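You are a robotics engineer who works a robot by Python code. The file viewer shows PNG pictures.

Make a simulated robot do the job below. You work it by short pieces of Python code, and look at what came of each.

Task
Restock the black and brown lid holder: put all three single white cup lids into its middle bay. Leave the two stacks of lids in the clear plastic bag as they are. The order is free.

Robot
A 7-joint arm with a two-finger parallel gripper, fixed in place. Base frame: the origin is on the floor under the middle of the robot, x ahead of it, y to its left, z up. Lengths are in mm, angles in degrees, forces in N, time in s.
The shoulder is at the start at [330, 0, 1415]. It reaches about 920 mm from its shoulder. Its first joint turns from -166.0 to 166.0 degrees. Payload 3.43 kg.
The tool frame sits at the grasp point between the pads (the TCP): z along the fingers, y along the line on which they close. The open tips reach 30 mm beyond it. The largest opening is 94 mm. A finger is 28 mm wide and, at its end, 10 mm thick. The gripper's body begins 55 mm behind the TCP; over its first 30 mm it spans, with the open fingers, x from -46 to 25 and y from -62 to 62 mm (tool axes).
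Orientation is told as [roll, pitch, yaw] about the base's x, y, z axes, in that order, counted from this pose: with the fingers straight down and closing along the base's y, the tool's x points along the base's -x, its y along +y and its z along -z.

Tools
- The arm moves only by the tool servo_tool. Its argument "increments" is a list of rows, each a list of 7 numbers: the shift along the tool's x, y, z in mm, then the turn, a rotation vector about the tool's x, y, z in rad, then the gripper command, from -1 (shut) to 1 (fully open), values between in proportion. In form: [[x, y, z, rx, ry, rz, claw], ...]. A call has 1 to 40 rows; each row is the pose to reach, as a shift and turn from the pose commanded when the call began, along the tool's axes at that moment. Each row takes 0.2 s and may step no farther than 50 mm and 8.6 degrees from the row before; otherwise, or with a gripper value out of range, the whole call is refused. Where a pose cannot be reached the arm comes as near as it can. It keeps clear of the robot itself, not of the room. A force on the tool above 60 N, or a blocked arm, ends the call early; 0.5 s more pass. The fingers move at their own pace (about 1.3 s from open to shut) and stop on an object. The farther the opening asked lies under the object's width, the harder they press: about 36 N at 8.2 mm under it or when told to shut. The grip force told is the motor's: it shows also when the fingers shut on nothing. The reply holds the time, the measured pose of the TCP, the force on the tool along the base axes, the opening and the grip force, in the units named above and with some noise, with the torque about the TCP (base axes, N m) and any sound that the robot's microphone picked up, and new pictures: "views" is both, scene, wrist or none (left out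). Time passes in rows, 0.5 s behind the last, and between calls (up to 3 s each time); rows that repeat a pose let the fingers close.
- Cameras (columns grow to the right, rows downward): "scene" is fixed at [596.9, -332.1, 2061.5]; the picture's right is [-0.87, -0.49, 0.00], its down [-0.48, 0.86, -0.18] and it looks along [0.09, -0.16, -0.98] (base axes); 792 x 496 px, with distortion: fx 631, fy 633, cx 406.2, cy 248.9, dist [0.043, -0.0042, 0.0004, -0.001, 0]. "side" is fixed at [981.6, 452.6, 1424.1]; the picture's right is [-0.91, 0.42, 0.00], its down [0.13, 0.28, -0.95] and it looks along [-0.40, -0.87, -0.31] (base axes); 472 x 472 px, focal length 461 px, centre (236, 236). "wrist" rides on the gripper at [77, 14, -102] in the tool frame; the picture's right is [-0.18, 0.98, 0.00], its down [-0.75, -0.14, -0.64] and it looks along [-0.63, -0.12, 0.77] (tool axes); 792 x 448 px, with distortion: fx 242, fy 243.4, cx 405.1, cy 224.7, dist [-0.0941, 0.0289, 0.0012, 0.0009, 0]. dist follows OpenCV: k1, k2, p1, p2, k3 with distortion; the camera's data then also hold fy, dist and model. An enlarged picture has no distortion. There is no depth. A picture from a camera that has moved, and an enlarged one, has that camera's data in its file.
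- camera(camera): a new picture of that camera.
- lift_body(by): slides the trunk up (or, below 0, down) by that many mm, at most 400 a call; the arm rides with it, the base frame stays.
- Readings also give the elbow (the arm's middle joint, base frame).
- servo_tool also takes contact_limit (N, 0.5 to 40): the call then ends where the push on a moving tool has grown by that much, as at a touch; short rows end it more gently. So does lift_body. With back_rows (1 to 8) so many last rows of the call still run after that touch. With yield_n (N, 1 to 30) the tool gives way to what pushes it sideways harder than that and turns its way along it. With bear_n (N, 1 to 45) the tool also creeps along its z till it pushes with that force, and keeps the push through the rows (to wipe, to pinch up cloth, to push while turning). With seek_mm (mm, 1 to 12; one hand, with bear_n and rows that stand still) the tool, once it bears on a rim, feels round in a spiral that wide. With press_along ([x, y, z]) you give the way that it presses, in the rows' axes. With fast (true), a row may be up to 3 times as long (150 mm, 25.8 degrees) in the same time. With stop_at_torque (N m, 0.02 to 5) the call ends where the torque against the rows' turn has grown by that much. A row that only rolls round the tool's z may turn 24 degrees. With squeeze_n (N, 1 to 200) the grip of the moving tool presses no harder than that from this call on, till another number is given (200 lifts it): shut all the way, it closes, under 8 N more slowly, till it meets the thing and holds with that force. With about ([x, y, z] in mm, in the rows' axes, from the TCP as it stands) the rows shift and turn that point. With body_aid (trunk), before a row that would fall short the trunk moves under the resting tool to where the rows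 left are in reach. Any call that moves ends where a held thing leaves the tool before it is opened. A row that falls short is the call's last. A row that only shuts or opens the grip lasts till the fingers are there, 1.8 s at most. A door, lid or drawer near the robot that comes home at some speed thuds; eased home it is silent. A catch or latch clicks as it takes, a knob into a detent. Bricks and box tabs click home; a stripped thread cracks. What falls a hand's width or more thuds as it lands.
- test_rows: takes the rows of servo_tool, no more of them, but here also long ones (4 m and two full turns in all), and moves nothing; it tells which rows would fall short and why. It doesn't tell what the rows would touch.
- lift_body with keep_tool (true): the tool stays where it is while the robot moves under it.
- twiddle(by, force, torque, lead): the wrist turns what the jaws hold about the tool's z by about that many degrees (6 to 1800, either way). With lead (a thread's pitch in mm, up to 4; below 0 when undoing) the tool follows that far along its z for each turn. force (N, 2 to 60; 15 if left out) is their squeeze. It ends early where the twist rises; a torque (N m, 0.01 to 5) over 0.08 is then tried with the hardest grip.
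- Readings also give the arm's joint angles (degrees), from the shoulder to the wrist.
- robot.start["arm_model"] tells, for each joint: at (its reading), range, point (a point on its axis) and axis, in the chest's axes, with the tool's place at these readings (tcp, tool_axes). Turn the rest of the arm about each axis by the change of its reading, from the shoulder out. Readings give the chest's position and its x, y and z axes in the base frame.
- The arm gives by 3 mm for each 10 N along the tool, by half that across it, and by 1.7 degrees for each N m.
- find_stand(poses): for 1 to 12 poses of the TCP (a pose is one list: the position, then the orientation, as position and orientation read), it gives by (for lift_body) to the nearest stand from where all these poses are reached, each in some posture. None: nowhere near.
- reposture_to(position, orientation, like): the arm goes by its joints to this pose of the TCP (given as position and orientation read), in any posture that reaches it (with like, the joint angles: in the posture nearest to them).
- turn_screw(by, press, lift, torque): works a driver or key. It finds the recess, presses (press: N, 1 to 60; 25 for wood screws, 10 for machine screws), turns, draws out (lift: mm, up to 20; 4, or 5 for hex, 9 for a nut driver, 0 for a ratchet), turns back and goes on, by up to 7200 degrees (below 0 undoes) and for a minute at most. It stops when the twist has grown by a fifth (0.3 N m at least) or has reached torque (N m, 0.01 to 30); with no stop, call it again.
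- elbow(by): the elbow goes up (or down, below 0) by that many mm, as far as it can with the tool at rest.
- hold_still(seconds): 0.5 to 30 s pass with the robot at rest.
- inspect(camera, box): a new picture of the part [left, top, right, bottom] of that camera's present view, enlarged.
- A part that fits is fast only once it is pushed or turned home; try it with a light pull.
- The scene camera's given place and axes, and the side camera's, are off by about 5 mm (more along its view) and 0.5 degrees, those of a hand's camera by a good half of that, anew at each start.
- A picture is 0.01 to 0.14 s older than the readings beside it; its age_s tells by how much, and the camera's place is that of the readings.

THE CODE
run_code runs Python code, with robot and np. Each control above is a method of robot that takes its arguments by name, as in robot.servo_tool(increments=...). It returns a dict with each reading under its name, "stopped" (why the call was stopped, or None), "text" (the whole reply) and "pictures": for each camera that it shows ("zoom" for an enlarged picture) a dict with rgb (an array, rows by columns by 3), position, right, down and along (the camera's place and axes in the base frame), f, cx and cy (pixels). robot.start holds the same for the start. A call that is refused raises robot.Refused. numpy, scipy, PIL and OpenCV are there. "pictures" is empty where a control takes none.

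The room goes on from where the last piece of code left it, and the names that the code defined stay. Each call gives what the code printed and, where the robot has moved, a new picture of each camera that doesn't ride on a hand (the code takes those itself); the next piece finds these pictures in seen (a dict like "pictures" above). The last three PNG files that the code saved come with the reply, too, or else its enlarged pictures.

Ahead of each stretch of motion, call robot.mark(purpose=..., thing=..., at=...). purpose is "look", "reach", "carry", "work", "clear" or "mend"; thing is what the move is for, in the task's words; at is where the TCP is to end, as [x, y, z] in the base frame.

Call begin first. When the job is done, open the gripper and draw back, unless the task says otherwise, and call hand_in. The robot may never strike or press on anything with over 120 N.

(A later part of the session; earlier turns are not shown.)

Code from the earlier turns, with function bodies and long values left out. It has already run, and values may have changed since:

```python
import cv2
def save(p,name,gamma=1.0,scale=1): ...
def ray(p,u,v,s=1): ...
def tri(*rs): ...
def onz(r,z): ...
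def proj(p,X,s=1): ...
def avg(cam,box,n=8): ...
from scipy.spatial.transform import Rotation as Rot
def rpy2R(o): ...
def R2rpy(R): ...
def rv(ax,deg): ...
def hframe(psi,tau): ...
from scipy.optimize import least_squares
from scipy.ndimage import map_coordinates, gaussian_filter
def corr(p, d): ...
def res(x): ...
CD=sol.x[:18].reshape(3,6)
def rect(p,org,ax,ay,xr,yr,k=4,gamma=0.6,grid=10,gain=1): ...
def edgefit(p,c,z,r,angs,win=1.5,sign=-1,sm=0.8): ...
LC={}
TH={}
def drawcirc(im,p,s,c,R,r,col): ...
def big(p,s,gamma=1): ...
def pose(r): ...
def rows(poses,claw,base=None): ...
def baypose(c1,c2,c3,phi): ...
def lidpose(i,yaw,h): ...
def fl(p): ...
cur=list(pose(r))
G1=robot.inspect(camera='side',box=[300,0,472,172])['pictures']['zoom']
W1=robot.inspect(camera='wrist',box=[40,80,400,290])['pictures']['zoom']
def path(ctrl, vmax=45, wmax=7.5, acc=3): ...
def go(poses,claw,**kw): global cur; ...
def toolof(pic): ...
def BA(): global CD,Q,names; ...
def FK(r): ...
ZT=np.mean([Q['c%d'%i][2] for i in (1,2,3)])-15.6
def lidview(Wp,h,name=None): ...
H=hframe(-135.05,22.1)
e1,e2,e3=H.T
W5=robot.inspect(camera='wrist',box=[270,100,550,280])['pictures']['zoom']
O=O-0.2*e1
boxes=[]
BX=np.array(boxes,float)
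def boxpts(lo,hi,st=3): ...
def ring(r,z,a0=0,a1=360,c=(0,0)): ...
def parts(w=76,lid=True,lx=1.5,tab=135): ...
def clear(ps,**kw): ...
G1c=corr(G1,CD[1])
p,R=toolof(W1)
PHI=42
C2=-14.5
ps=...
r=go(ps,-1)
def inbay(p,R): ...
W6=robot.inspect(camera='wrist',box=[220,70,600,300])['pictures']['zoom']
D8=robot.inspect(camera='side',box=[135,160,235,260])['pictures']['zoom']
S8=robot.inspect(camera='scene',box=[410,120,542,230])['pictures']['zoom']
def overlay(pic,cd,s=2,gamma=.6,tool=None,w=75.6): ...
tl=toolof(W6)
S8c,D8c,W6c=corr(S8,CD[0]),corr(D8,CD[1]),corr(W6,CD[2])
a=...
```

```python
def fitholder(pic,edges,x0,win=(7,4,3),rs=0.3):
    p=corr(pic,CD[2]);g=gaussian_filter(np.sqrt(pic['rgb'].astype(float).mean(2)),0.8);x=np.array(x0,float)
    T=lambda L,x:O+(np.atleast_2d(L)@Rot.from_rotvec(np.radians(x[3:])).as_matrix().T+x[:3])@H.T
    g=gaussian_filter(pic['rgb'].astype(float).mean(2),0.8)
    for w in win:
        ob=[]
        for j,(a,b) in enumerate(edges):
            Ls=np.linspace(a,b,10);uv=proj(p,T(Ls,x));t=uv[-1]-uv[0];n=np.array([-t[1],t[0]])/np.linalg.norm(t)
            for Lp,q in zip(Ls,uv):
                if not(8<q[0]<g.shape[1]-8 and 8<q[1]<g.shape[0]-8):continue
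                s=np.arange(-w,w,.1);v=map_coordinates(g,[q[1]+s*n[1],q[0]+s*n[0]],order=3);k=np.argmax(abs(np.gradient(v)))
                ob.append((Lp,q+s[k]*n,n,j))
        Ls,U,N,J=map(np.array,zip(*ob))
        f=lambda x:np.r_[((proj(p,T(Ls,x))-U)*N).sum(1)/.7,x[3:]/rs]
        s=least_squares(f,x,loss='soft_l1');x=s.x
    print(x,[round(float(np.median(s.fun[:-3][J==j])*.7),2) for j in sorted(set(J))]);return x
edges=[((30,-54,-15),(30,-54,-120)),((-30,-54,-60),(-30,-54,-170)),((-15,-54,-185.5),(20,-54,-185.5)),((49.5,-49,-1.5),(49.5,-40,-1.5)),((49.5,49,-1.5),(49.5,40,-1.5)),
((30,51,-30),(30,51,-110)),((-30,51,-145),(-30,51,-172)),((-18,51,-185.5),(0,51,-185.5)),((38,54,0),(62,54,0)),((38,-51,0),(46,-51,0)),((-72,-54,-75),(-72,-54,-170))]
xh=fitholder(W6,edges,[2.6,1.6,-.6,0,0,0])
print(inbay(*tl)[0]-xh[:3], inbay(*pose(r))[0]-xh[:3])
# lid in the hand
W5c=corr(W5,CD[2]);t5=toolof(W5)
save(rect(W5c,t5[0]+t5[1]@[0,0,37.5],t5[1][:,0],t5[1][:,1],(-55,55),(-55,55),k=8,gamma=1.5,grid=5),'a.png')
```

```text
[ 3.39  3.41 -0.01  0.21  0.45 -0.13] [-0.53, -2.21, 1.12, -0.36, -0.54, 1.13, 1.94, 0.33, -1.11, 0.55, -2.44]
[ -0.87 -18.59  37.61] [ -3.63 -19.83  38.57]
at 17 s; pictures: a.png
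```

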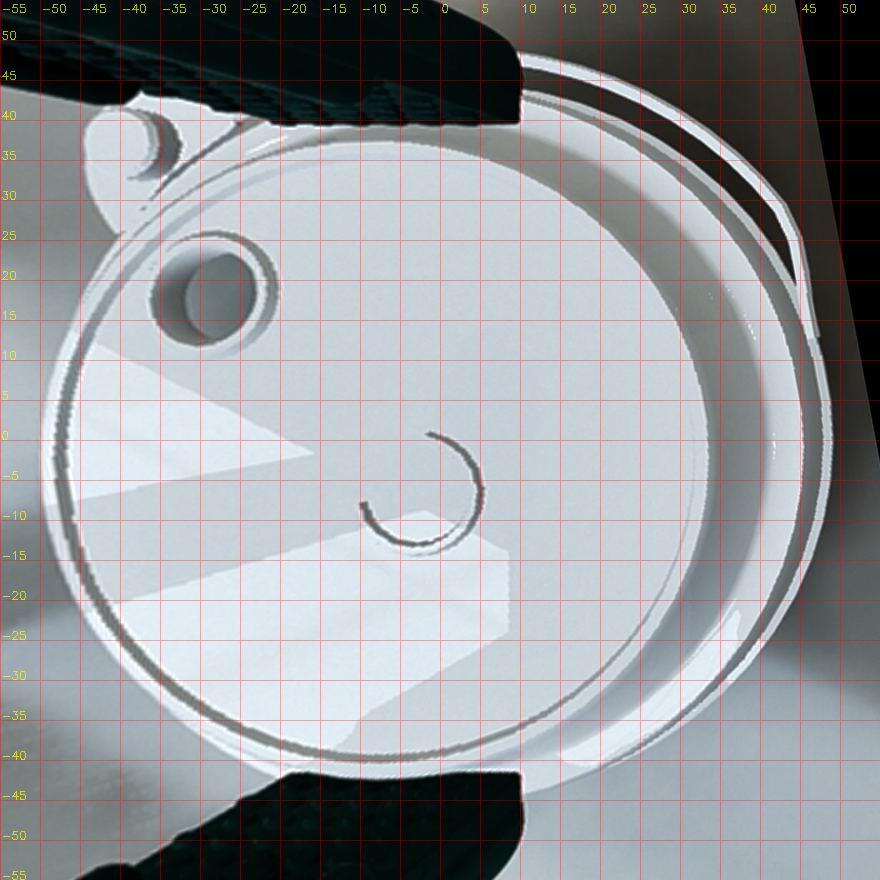

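```python
W7=robot.inspect(camera='wrist',box=[290,40,610,240])['pictures']['zoom'];tl=toolof(W7);print(tl[0],inbay(*tl))
def withx(x,fn):
    global O,H
    O0,H0=O,H
    O=O0+H0@x[:3];H=H0@Rot.from_rotvec(np.radians(x[3:])).as_matrix()
    try: return fn()
    finally: O,H=O0,H0
xh=fitholder(W7,edges,[2.6,1.6,-.6,0,0,0])
save(withx(xh,lambda:overlay(W7,CD[2],tool=tl)),'a.png')
S9=robot.inspect(camera='scene',box=[410,120,542,230])['pictures']['zoom']
g=lambda p,b:p['rgb'][b[1]:b[3],b[0]:b[2]].astype(np.float32).mean(2)
print(cv2.phaseCorrelate(g(S8,(420,230,510,310)),g(S9,(420,230,510,310))))
```

```text
[ 593.44 -659.8  1173.71] (array([  2.52, -15.18,  37.6 ]), array([0.29, 0.4 , 0.07]))
[ 2.94  3.44 -2.32 -0.61 -0.31  0.07] [-0.69, -0.65, 0.86, -0.39, -0.66, 0.99, 2.22, 0.97, -0.79, 2.02, -2.17]
((-0.008324475165281342, -0.011109883484294869), 0.9849108984735278)
at 17 s; pictures: a.png
```

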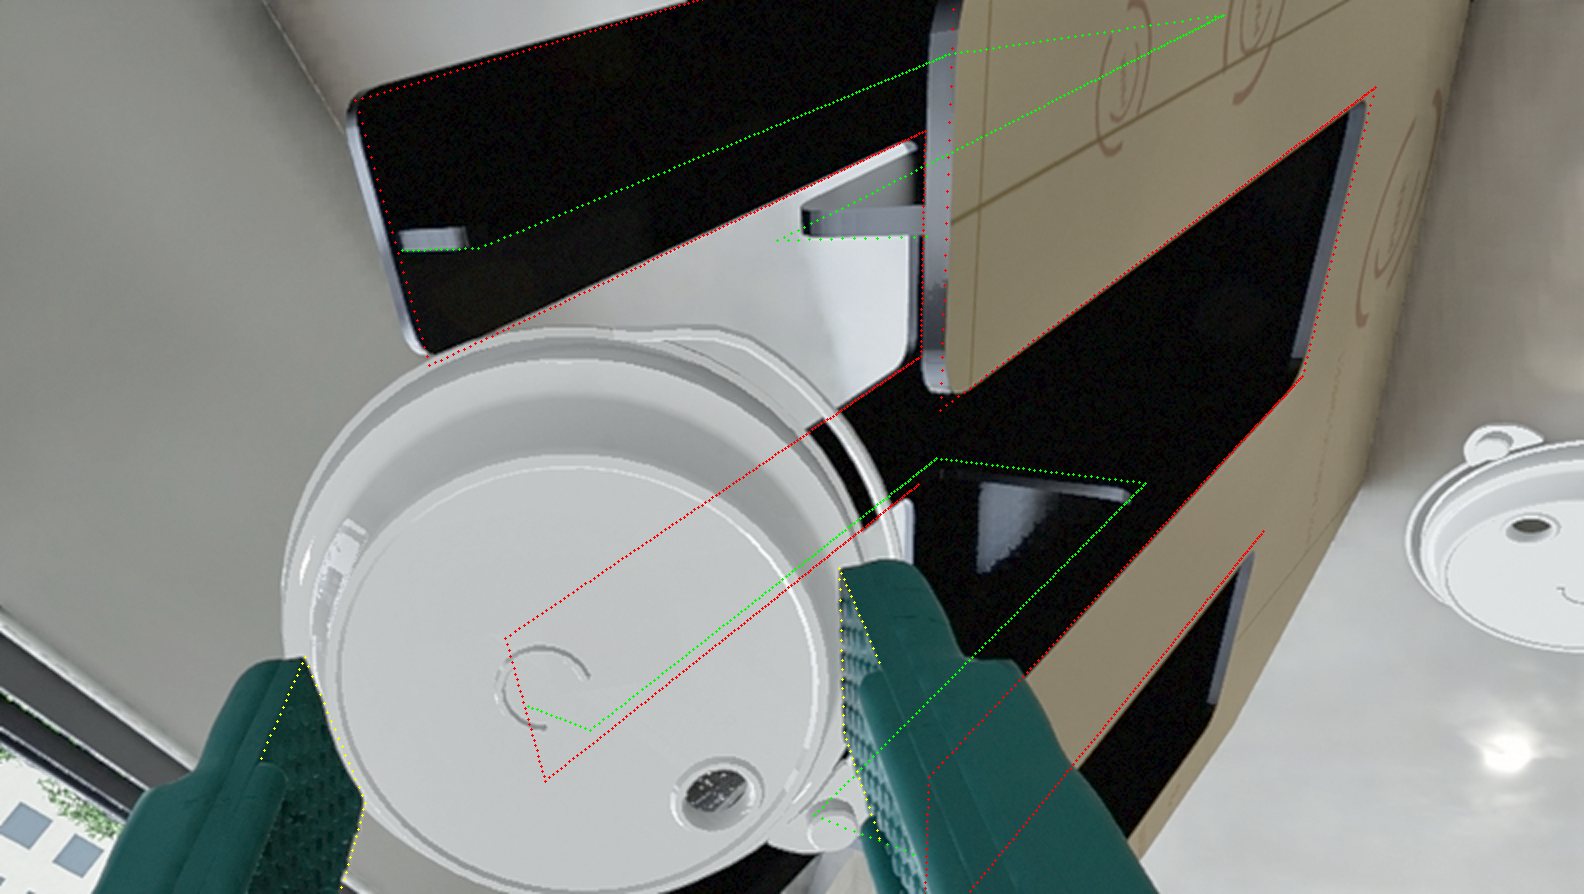

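```python
N_=None
ml=[((N_,-54,0),[(955,100),(950,300)]),((N_,-51,0),[(929,60),(923,260)]),((30,-54,N_),[(975,388),(1360,100)]),((-30,-54,N_),[(1025,679),(1295,386)]),
((-72,-54,N_),[(1075,765),(1245,556)]),((-132,-54,N_),[(1130,830),(1210,720)]),((N_,-54,-185.5),[(1305,358),(1362,125),(1218,702),(1252,560)]),
((49.5,N_,-1.5),[(850,235),(915,235),(410,250),(455,250)]),((52.5,N_,-1.5),[(850,207),(915,207),(405,230),(450,229)]),((30,51,N_),[(510,327),(900,144)]),
((72,54,N_),[(370,87),(685,0)]),((N_,54,0),[(352,150),(395,305)]),((N_,51,0),[(365,160),(405,295)]),((N_,51,-185.5),[(921,300)])]
def fitman(pic,ml,s=2):
    p=corr(pic,CD[2])
    def f(x):
        out=[];Rr=Rot.from_rotvec(np.radians(x[3:])).as_matrix()
        for Ln,ps_ in ml:
            a=np.array([-20 if v is None else v for v in Ln],float);b=np.array([-60 if v is None else v for v in Ln],float)
            uv=proj(p,O+(np.array([a,b])@Rr.T+x[:3])@H.T,s);t=uv[1]-uv[0];n=np.array([-t[1],t[0]])/np.linalg.norm(t)
            out+=list((np.array(ps_)-uv[0])@n)
        return np.array(out)
    so=least_squares(f,np.zeros(6),loss='soft_l1',f_scale=2);print(so.x,so.fun.round(1));return so.x
xh=fitman(W7,ml)
def rel(x,tl):
    Hn=H@Rot.from_rotvec(np.radians(x[3:])).as_matrix();On=O+H@x[:3]
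    p=O+H@(Hn.T@(tl[0]-On));R=H@Hn.T@tl[1];return p,R
print('wrist:',inbay(*rel(xh,tl)),'reading:',inbay(*pose(r)),'FK',inbay(FK(r)[0],rpy2R(FK(r)[1])))
for n,a,b in (('backfinger',(950,193),(388,241)),('frontfinger',(902,634),(548,447)),('screw',(1184,862),(786,201))):
    X,e=tri(ray(S8c,*a,2),ray(D8c,*b,2));print(n,(X-O)@H,e)
```

```text
[ 3.46  2.2  -0.12 -0.22 -0.06 -0.  ] [-0.3 -2.6  0.3  1.7  0.1 -0.  -0.3  1.  -0.9  1.2 -1.4  0.1 -0.4  1.5
 -0.4  1.5 -1.7  0.2  0.9  2.2 -1.7  1.4  0.2  1.4  0.8  0.8 -3.4 -1.7
 -0.1  0.9  0.5 -1.8 -3.7]
wrist: (array([ -0.9 , -17.52,  37.65]), array([0.51, 0.46, 0.08])) reading: (array([ -0.25, -16.42,  38.56]), array([0.44, 0.3 , 0.14])) FK (array([  0.74, -15.74,  39.7 ]), array([0.4 , 0.22, 0.14]))
backfinger [-12.38  10.82  63.51] [0.20376851979316526, 0.20376851979303204]
frontfinger [-12.98 -46.14  11.4 ] [0.06333409993820927, 0.06333409993839387]
screw [ -23.95 -109.66   81.11] [0.19885270119938903, 0.1988527011995999]
at 17 s; pictures: none, as the robot has not moved
```

```python
def frombay(tip,rot):
    R=Rot.from_rotvec(np.radians(H@np.array(rot))).as_matrix()@baypose(0,0,0,PHI)[1];return [O+H@np.array(tip)-30*R[:,2],R]
O=O+H@[1.5,1.6,0.5]; Ofix=O-H@[1.5,1.6,0.5]
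cur=frombay([-0.7,-17.5,37.6],[.45,.33,.1])
ps=path([cur,baypose(-1.8,C2,25,PHI),baypose(-1.8,C2,10,PHI),baypose(-1.8,C2,-122,PHI)],vmax=8,acc=1.5);print(len(ps),clear(ps,lx=1.9))
r=go(ps,-1,contact_limit=3)
def look(tag):
    Wp=robot.inspect(camera='wrist',box=[220,30,600,300])['pictures']['zoom'];tl=toolof(Wp);print(inbay(*tl))
    Dp=robot.inspect(camera='side',box=[140,215,240,315])['pictures']['zoom']
    Sp=robot.inspect(camera='scene',box=[375,160,507,250])['pictures']['zoom']
    save(overlay(Wp,CD[2],tool=tl),tag+'w.png');save(Dp,tag+'d.png',.7,2);save(Sp,tag+'s.png',.6,2)
    return Wp,Dp,Sp
W10,D10,S10=look('a');print(inbay(*pose(r)))
```

```text
22 {'fing': (13.3, 19), 'rail': (3.2, 19), 'box': (6.2, 20), 'cam': (39.9, 18), 'wrist': (21.2, 21), 'lid': (6.3, 17), 'tab': (3.3, 19)}
clock: 23.7
position: [638.9, -618.0, 1028.6]
orientation: [-41.8, -22.0, 44.7]
wrist_force: [-0.5, 0.4, -0.1]
wrist_torque: [0.0, 0.01, 0.0]
width: 75.6
gripper_force: 6.3
joint angles: [38.5, 91.6, 101.3, 68.5, -48.7, -78.9, -151.8]
elbow: [599.0, -259.9, 1269.2]
joints allow a turn about the tool's z of: [330.0, -80.0]
trunk travel left (down, up): [-461.0, 149.0]
chest position: [329.6, -0.0, 1268.6]
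chest axes: [[1.0, 0.0, -0.0002], [0.0, 1.0, 0.0001], [0.0002, -0.0001, 1.0]]
aim [ 639.43 -617.27 1027.53] [-42.   -22.1   44.95]
(array([  -0.74,  -13.14, -121.2 ]), array([-0.18, -0.08, -0.06]))
(array([  -1.26,  -14.4 , -120.71]), array([-0.11, -0.1 , -0.23]))
at 24 s; pictures: scene, side, aw.png, ad.png, as.png
```

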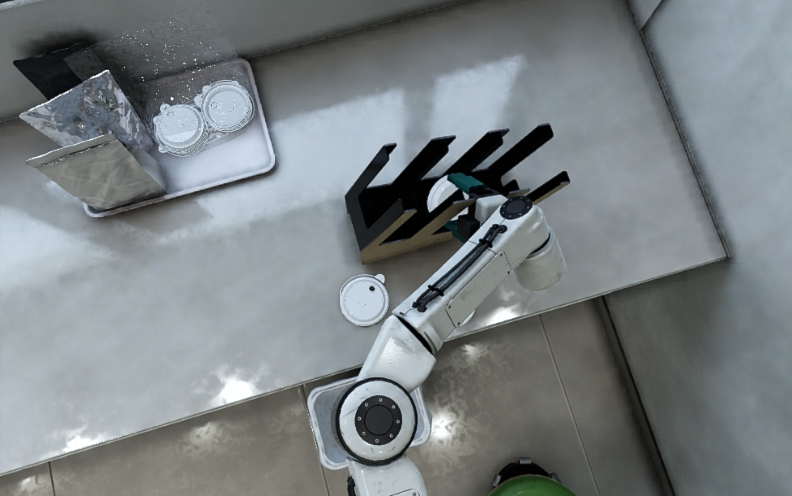

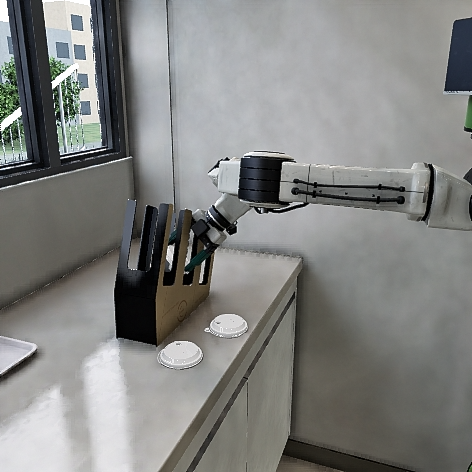

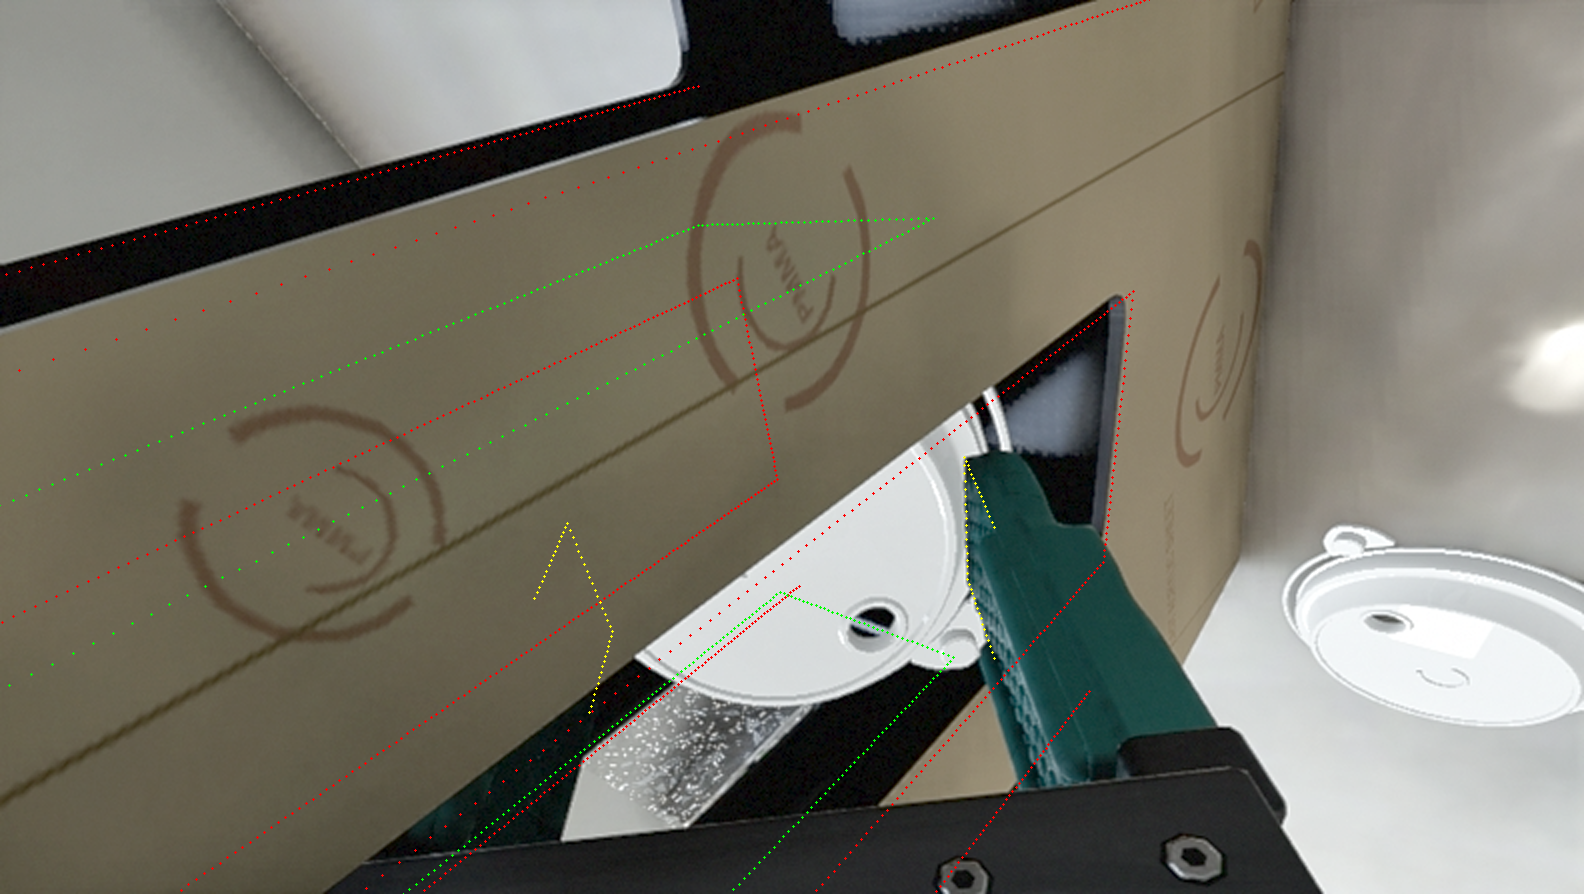

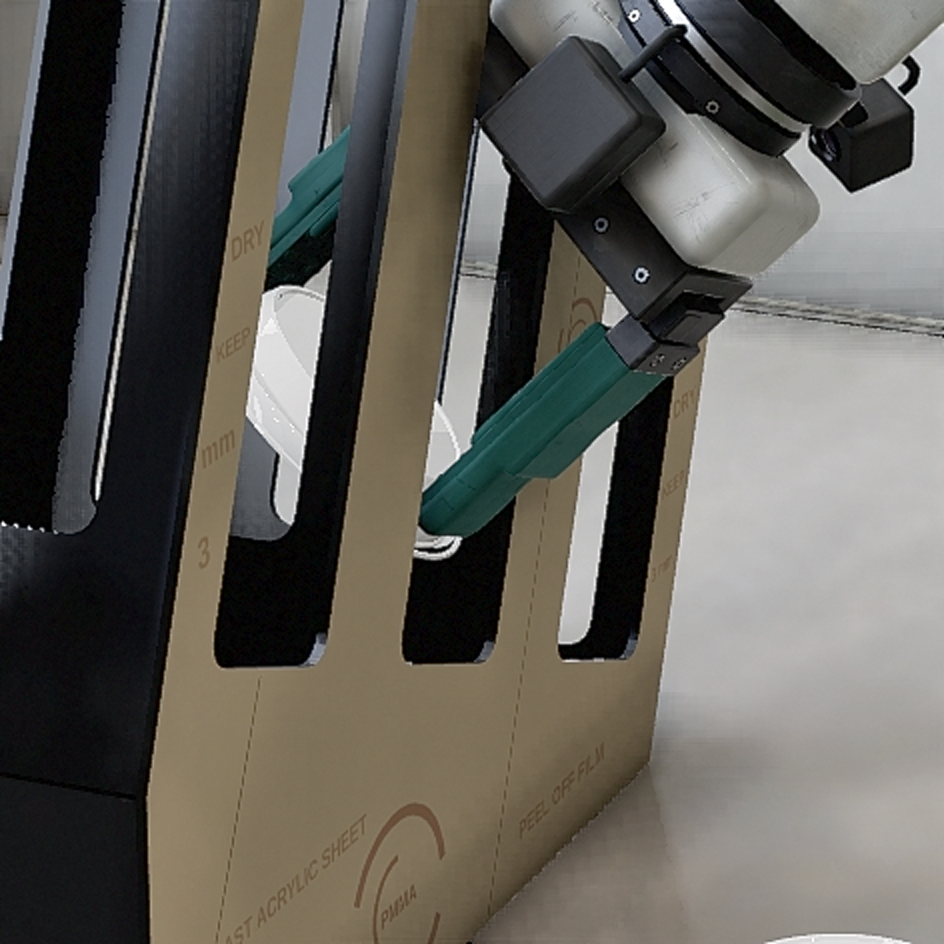

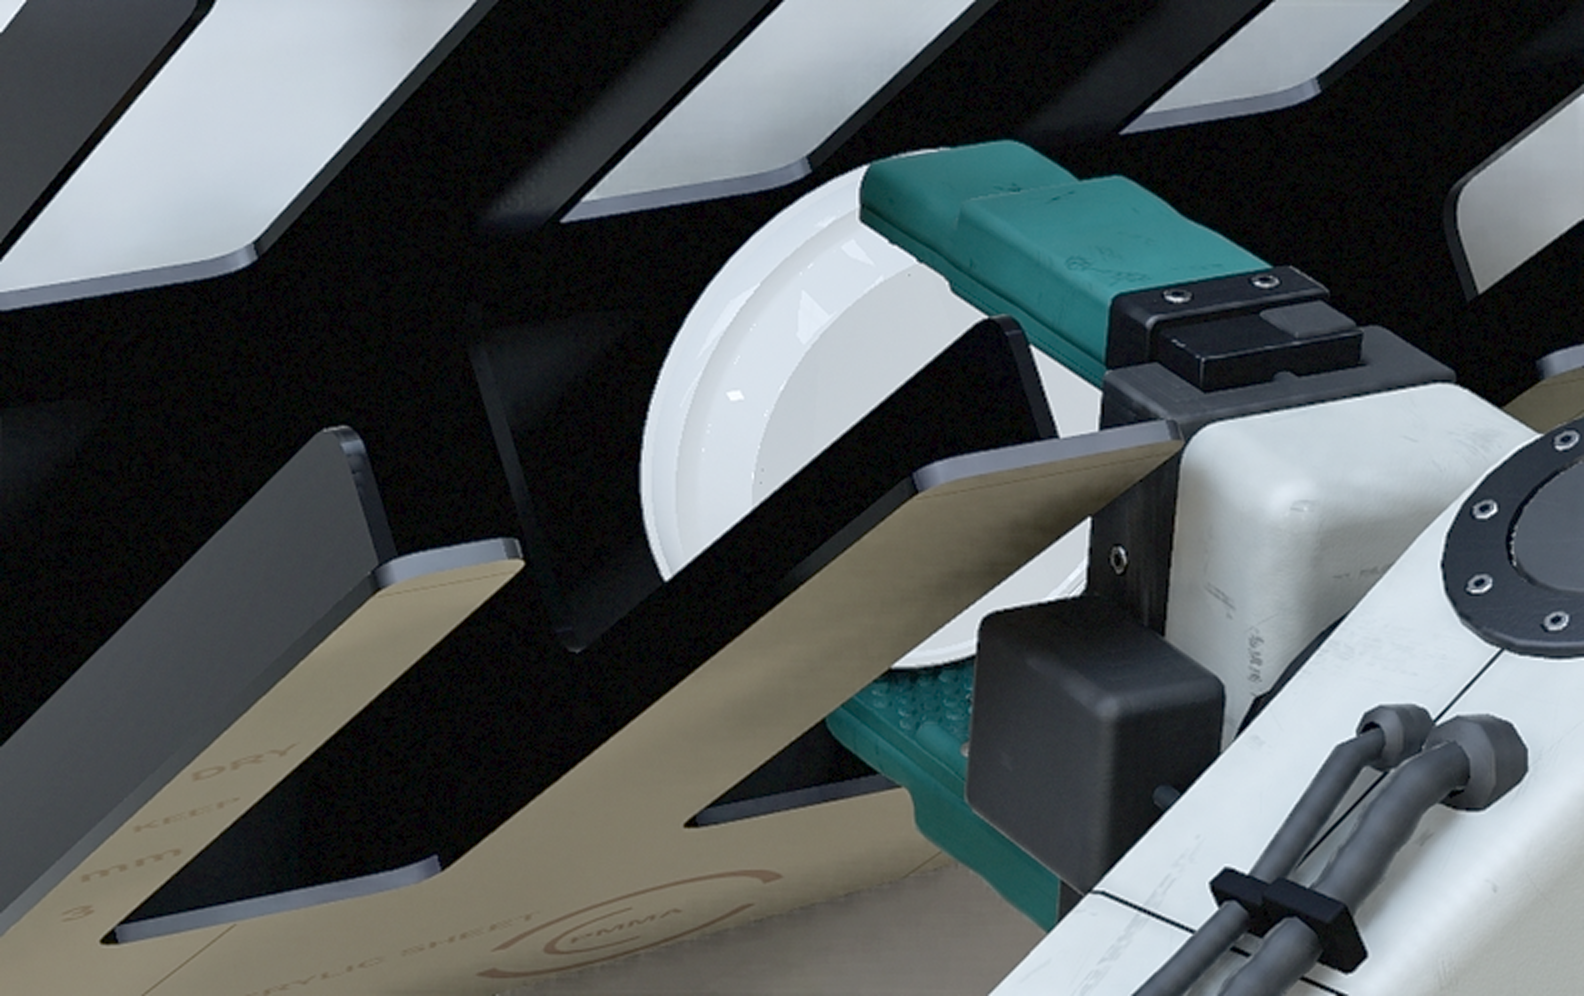

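```python
ml=[((72,-54,N_),[(10,327),(700,121),(1085,0)]),((30,-54,N_),[(400,838),(640,652),(975,404),(1110,299)]),((-30,-54,N_),[(882,802),(980,688)]),
((N_,-54,-185.5),[(1125,320),(1104,520)]),((72,54,N_),[(10,262),(650,91)]),((N_,51,-185.5),[(684,30)]),((-30,54,N_),[(590,755),(660,692)])]
def fitman3(pic,ml,s=2):
    p=corr(pic,CD[2])
    def f(x):
        out=[];Rr=Rot.from_rotvec(np.radians(x[3:])).as_matrix()
        for Ln,ps_ in ml:
            a=np.array([-20 if v is None else v for v in Ln],float);b=np.array([-60 if v is None else v for v in Ln],float)
            uv=proj(p,O+(np.array([a,b])@Rr.T+x[:3])@H.T,s);t=uv[1]-uv[0];n=np.array([-t[1],t[0]])/np.linalg.norm(t)
            out+=list((np.array(ps_)-uv[0])@n)
        return np.r_[out,x[3:]/.15]
    so=least_squares(f,np.zeros(6),loss='soft_l1',f_scale=2);print(so.x,so.fun.round(1));return so.x
xh=fitman3(W10,ml);print('wrist',inbay(*rel(xh,toolof(W10))))
S10c,D10c=corr(S10,CD[0]),corr(D10,CD[1])
# same features as at the mouth: shift of the hand seen by the fixed cameras
def onplane(r,x):
    o,d=r;return o+d*(x-(o-Ofix)@e1)/(d@e1)
A=[(onplane(ray(D8c,786,201,2),-23.95),D10c,(642,275)),(onplane(ray(D8c,746,152,2),-23.95),D10c,(601,225)),(Ofix+H@[-12.38,10.82,63.51],S10c,(862,219))]
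s=least_squares(lambda d:np.concatenate([proj(p,X+H@d,2)[0]-uv for X,p,uv in A]),[0,0,-158]);print(s.x+[-0.7,-17.5,37.6],s.fun)
```

```text
[1.5  0.34 0.23 0.06 0.06 0.31] [ -1.2   1.4  -3.    1.7  -1.3   3.8   1.8  -2.5  -4.2   0.8   1.4   0.6
  -1.1  -1.2 132.2 119.3   0.4   0.4   2.1]
wrist (array([  -2.2 ,  -13.6 , -121.41]), array([-0.25, -0.13, -0.37]))
[  -1.67  -14.07 -120.46] [ 0.17  1.11  1.33 -0.81 -0.52 -0.73]
at 24 s; pictures: none, as the robot has not moved
```

```python
ps=path([cur,baypose(-1.8,C2-.4,-149.5,PHI)],vmax=5,acc=1.5)
r=go(ps,-1,contact_limit=3)
if not r['stopped']:
    robot.mark(purpose='clear',thing='single white cup lid',at=fl(cur[0]))
    r=go([tuple(cur)],0.79)
W11,D11,S11=look('b')
```

```text
clock: 25.8
position: [646.8, -611.3, 1003.5]
orientation: [-41.5, -22.0, 44.9]
wrist_force: [-0.7, 0.7, 0.3]
wrist_torque: [-0.01, 0.02, 0.02]
width: 75.6
gripper_force: 6.1
joint angles: [37.4, 89.4, 102.0, 69.1, -46.5, -77.7, -152.8]
elbow: [603.3, -255.5, 1256.8]
joints allow a turn about the tool's z of: [330.0, -80.0]
trunk travel left (down, up): [-461.0, 149.0]
chest position: [329.6, -0.0, 1268.6]
chest axes: [[1.0, 0.0, -0.0002], [0.0, 1.0, 0.0001], [0.0002, -0.0001, 1.0]]
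aim [ 646.47 -609.68 1002.05] [-42.   -22.1   44.95]
clock: 26.6
position: [647.1, -611.5, 1003.2]
orientation: [-41.5, -22.0, 44.9]
wrist_force: [0.5, 0.0, 0.1]
mean force: [-0.03, -0.01, -0.35]
wrist_torque: [0.02, 0.0, 0.02]
width: 84.6
gripper_force: 0.0
joint angles: [37.4, 89.3, 101.9, 69.0, -46.5, -77.7, -152.7]
elbow: [602.6, -256.3, 1256.5]
joints allow a turn about the tool's z of: [330.0, -80.0]
trunk travel left (down, up): [-461.0, 149.0]
chest position: [329.6, -0.0, 1268.6]
chest axes: [[1.0, 0.0, -0.0002], [0.0, 1.0, 0.0001], [0.0002, -0.0001, 1.0]]
aim [ 646.47 -609.68 1002.05] [-42.   -22.1   44.95]
(array([  -0.49,  -14.79, -148.84]), array([-0.17, -0.02, -0.09]))
at 27 s; pictures: scene, side, bw.png, bd.png, bs.png
```

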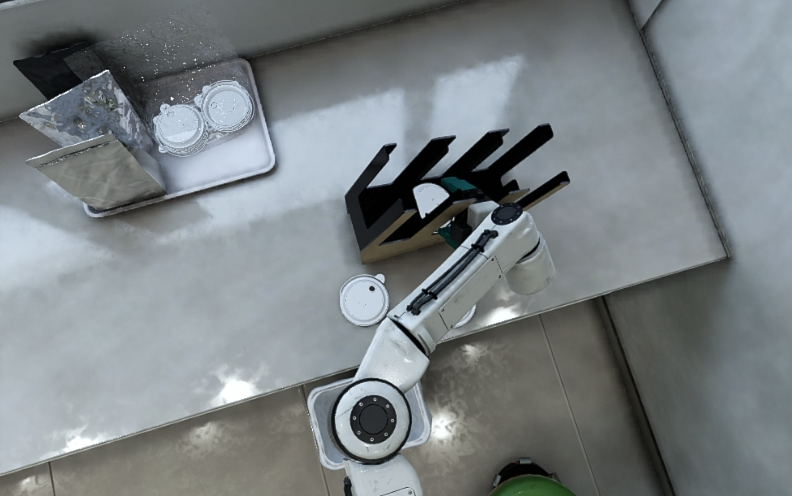

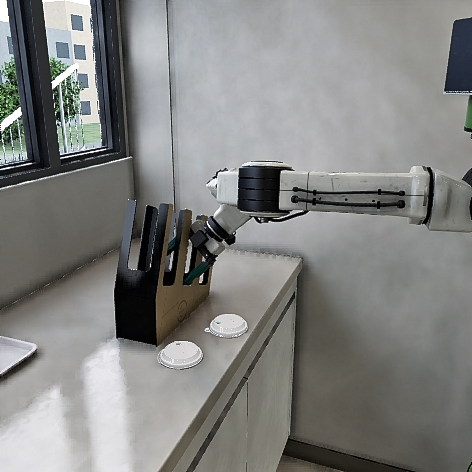

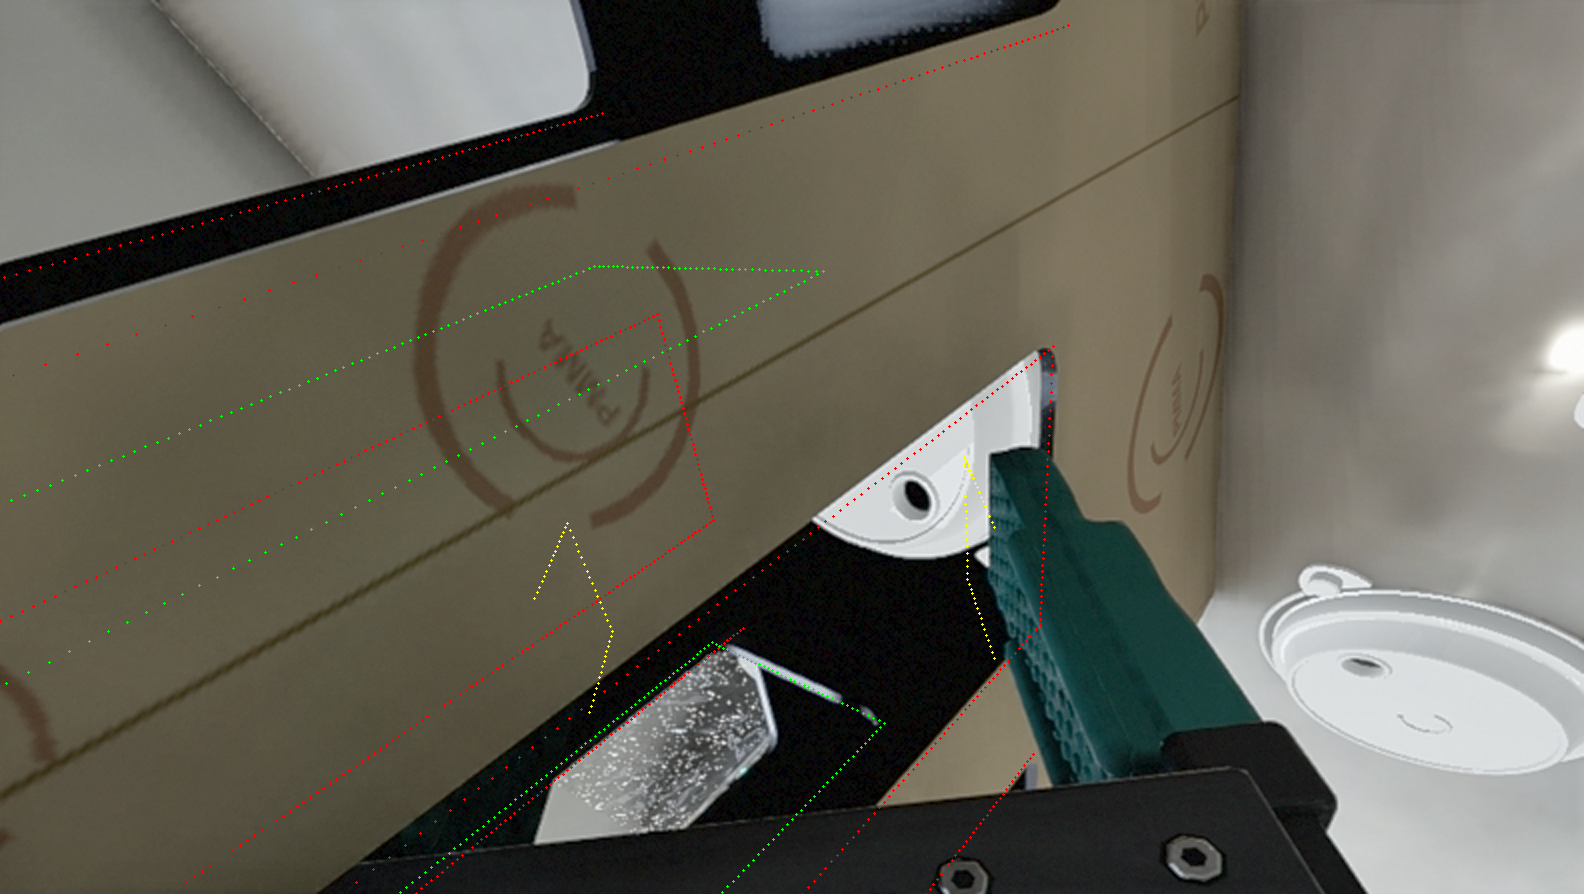

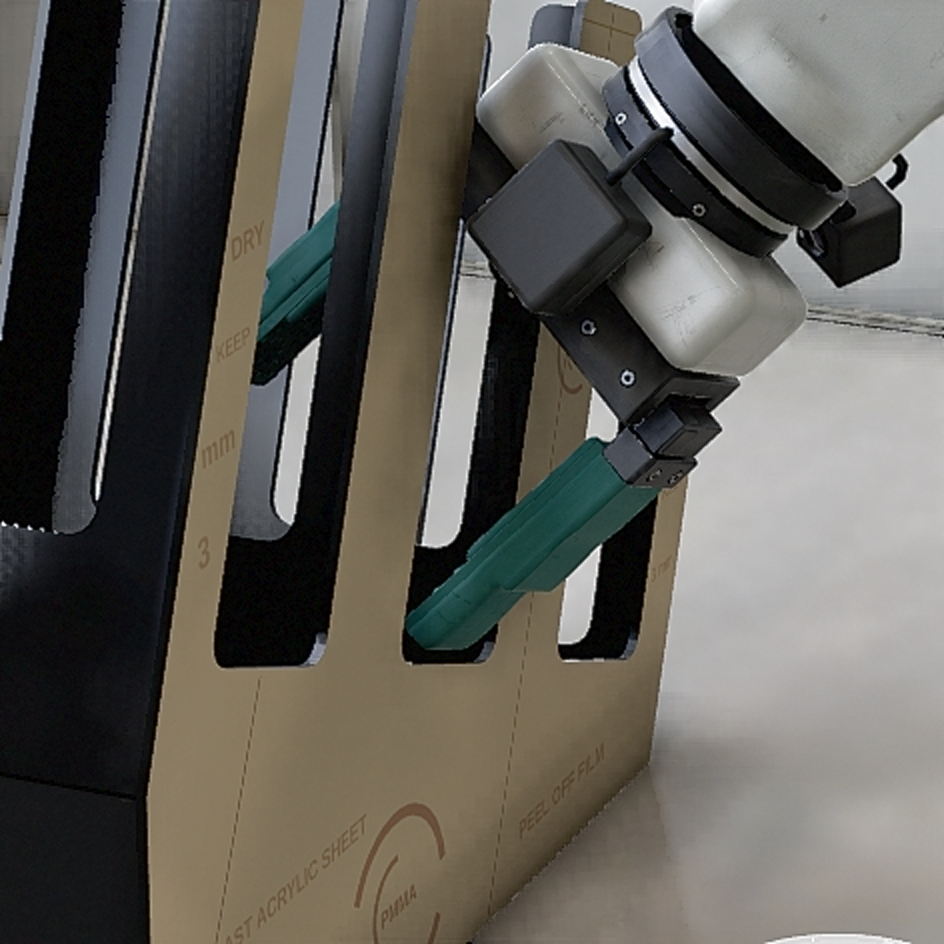

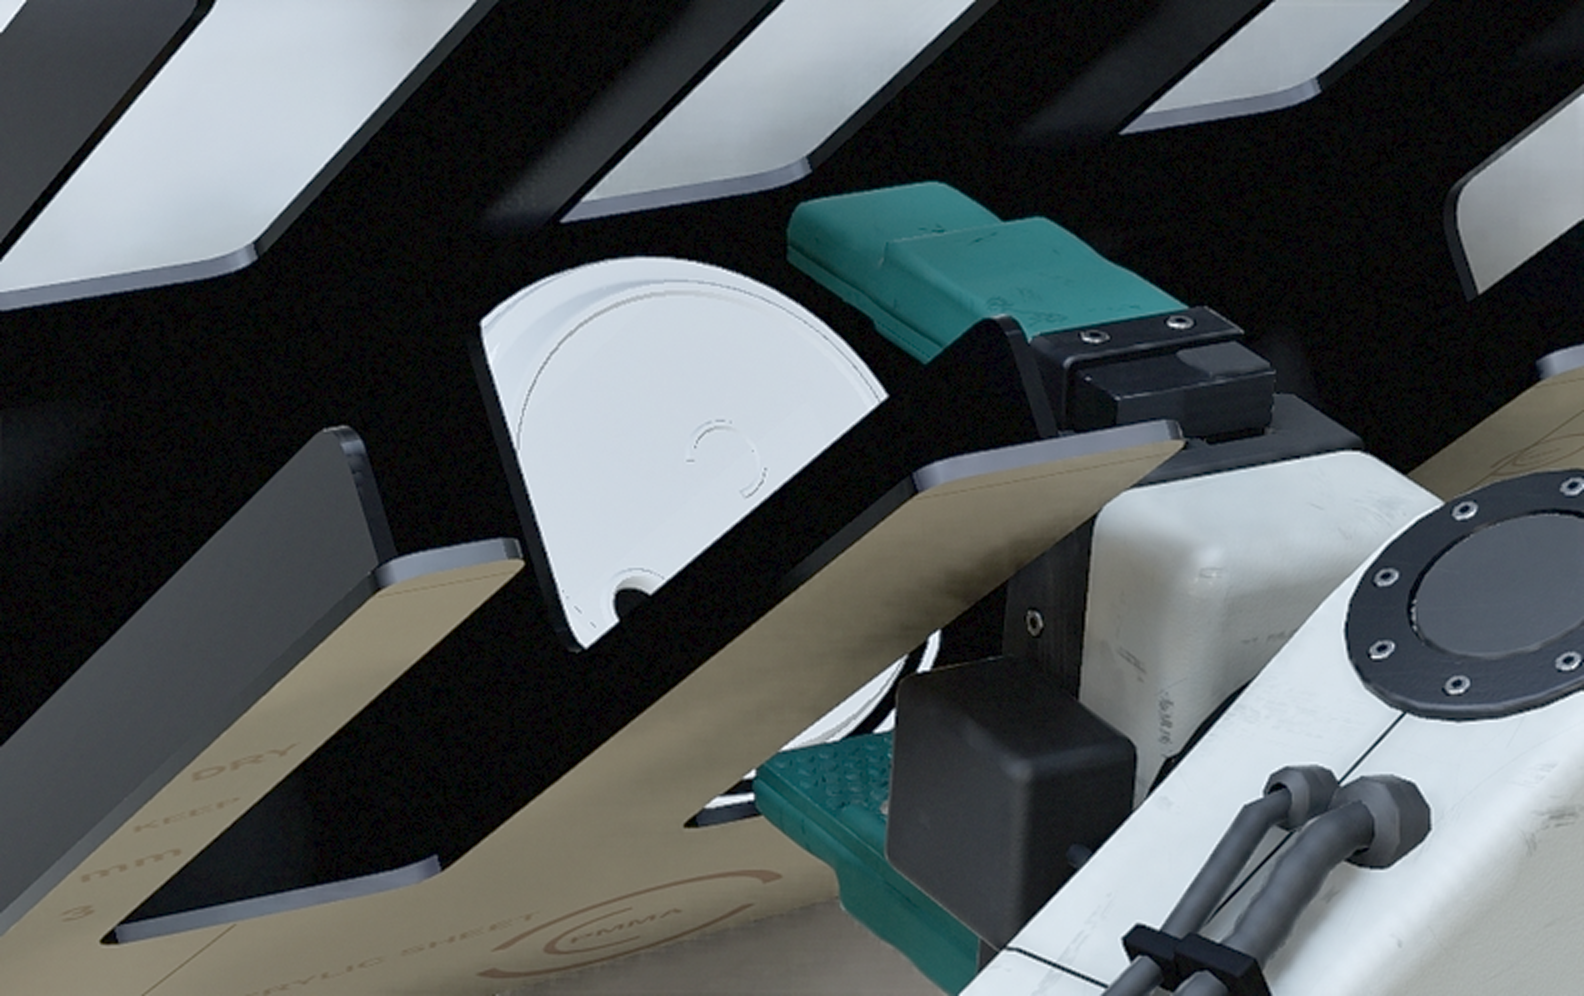

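```python
S11c,W11c=corr(S11,CD[0]),corr(W11,CD[2])
W11s=dict(W11c);W11s['position']=W11c['position']-(O-Ofix)-H@[1.5,.3,.2]
X,e=tri(ray(S11c,637,600,2),ray(W11s,912,494,2));print((X-Ofix)@H,e)
hz=(X-Ofix)@e3
save(rect(S11c,Ofix+hz*e3,e1,e2,(-55,55),(-55,55),k=8,gamma=1.3,grid=5),'a.png')
curB=[cur[0].copy(),cur[1].copy()]
def back(i,yaw):
    a=baypose(-1.2,C2-95,-149+95,PHI)
    h=lidpose(i,yaw,26)
    m=(np.r_[LC[i]-40*e2[:2],ZT+150],rpy2R(0.75*R2rpy(h[1])+0.25*R2rpy(a[1])))
    return path([cur,baypose(-1.4,C2-30,-149+32,PHI),a,m,h],vmax=35,wmax=8,acc=2.5)
for i,yaw in ((3,TH[3]-45),(2,TH[2]+135),(2,TH[2]+45),(2,TH[2]-45)):
    ps=back(i,yaw);print(i,yaw,len(ps),clear(ps+[lidpose(i,yaw,8)],w=90,lid=False),clear(ps[5:],w=90,lid=False),robot.test_rows(increments=rows(ps,1))['text'])
```

```text
[ -15.16  -12.56 -198.71] [0.9181081685728117, 0.9181081685729401]
3 -49.68092822201848 18 {'fing': (10.2, 0), 'rail': (3.3, 0), 'box': (13.1, 0), 'cam': (46.8, 0), 'wrist': (0.8, 17)} {'fing': (35.8, 0), 'rail': (82.0, 0), 'box': (73.6, 12), 'cam': (154.0, 12), 'wrist': (0.8, 12)} every row is in reach
2 39.65714308188038 15 {'fing': (9.4, 15), 'rail': (3.3, 0), 'box': (12.9, 0), 'cam': (46.7, 0), 'wrist': (-1.5, 12)} {'fing': (9.8, 9), 'rail': (20.0, 9), 'box': (64.0, 9), 'cam': (73.2, 9), 'wrist': (-1.5, 7)} every row is in reach
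2 -50.34285691811962 19 {'fing': (7.5, 4), 'rail': (3.3, 0), 'box': (12.9, 0), 'cam': (46.6, 0), 'wrist': (-1.5, 16)} {'fing': (15.5, 0), 'rail': (46.9, 13), 'box': (25.9, 13), 'cam': (112.4, 13), 'wrist': (-1.5, 11)} every row is in reach
2 -140.34285691811962 29 {'fing': (9.4, 29), 'rail': (3.3, 0), 'box': (12.9, 0), 'cam': (46.7, 0), 'wrist': (-1.4, 25)} {'fing': (9.8, 23), 'rail': (20.0, 23), 'box': (49.7, 16), 'cam': (81.8, 23), 'wrist': (-1.4, 20)} every row is in reach
at 27 s; pictures: scene, side, a.png
```

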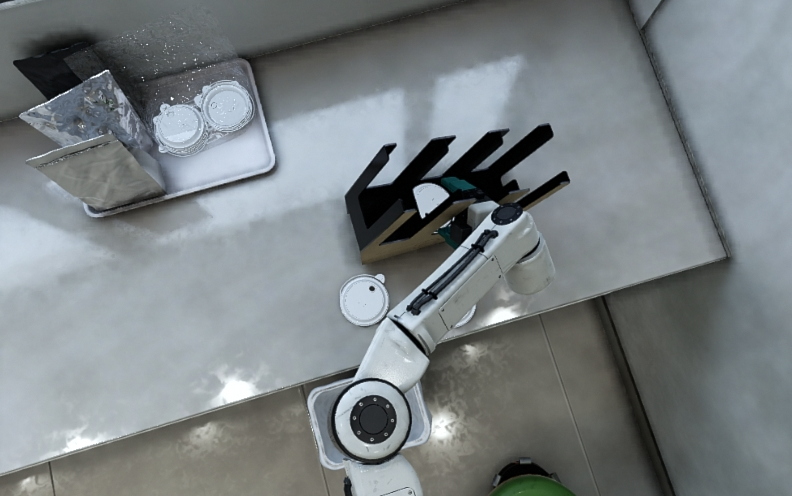

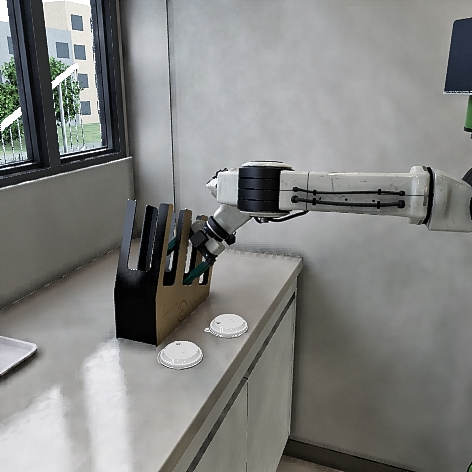

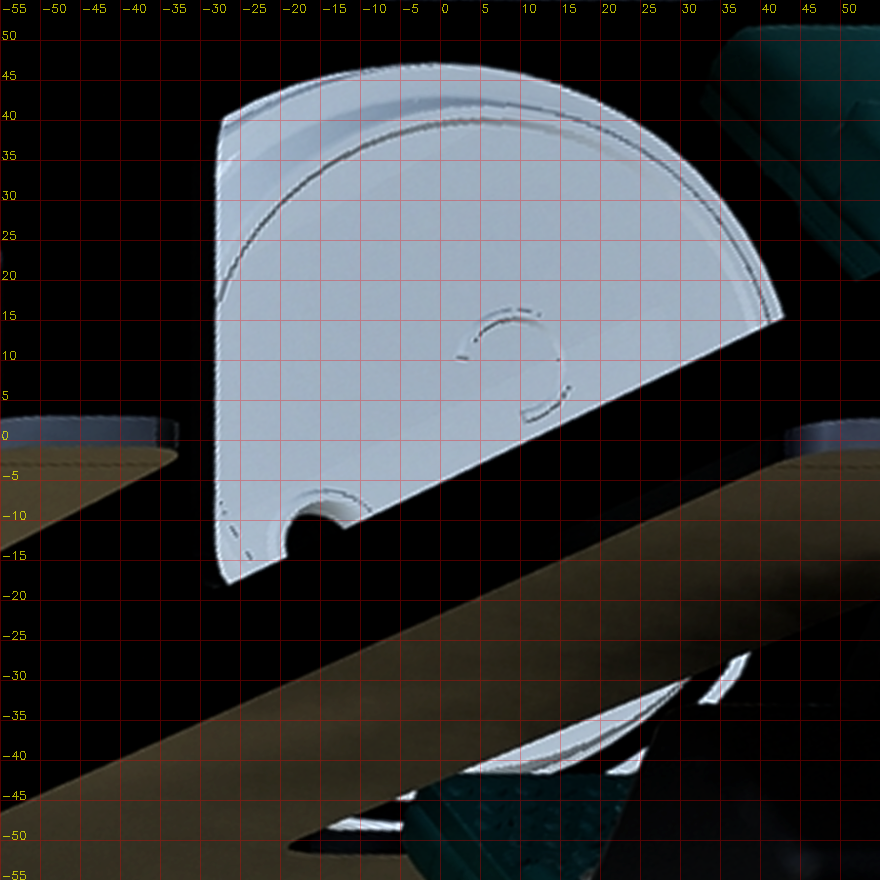

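```python
cur=frombay([-0.9,-14.3,-148.3],[-.25,-.05,-.1])
def back(i,yaw,h=24):
    c=inbay(*cur)[0]
    a=baypose(0,C2-100,c[2]+85,PHI)
    hp=lidpose(i,yaw,h)
    m=(np.r_[LC[i]-25*e2[:2],ZT+150],rpy2R(0.8*R2rpy(hp[1])+0.2*R2rpy(a[1])))
    return path([cur,baypose(-.3,C2-40,c[2]+40,PHI),a,m,hp],vmax=35,wmax=8,acc=2.5)
Y3=TH[3]-45
ps=back(3,Y3);print(len(ps),clear(ps,w=90,lid=False),clear(ps[4:],w=90,lid=False))
robot.mark(purpose='reach',thing='second single white cup lid',at=fl(lidpose(3,Y3,8)[0]))
r=go(ps,[0.79]*5+[0.93]*(len(ps)-5))
def findlid(i,yaw):
    Wp=robot.inspect(camera='wrist',box=[270,80,550,240])['pictures']['zoom'];tl=toolof(Wp);Wc=corr(Wp,CD[2])
    save(np.concatenate([lidview(Wp,.5),lidview(Wp,16.3)],1),'a.png');print('tcp',tl[0],R2rpy(tl[1]))
    return Wp,Wc,tl
W12,W12c,tl=findlid(3,Y3)
```

```text
18 {'fing': (10.9, 0), 'rail': (4.1, 0), 'box': (12.5, 0), 'cam': (46.3, 0), 'wrist': (0.8, 17)} {'fing': (23.6, 0), 'rail': (74.6, 0), 'box': (73.6, 13), 'cam': (145.4, 0), 'wrist': (0.8, 13)}
clock: 30.7
position: [576.2, -481.5, 914.2]
orientation: [0.1, 0.0, -49.6]
wrist_force: [1.1, -0.2, 0.2]
wrist_torque: [-0.03, 0.01, -0.02]
width: 90.5
gripper_force: 0.1
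joint angles: [23.0, 84.0, 105.9, 75.5, -88.0, -73.2, -50.1]
elbow: [654.4, -175.6, 1216.6]
joints allow a turn about the tool's z of: [220.0, -120.0]
trunk travel left (down, up): [-461.0, 149.0]
chest position: [330.2, -0.2, 1264.6]
chest axes: [[1.0, 0.0, -0.0002], [0.0, 1.0, 0.0], [0.0002, 0.0, 1.0]]
aim [ 574.32 -484.19  913.27] [  0.     0.   -49.68]
tcp [ 576.54 -483.73  915.03] [ -0.03  -0.02 -49.54]
at 31 s; pictures: scene, side, a.png
```

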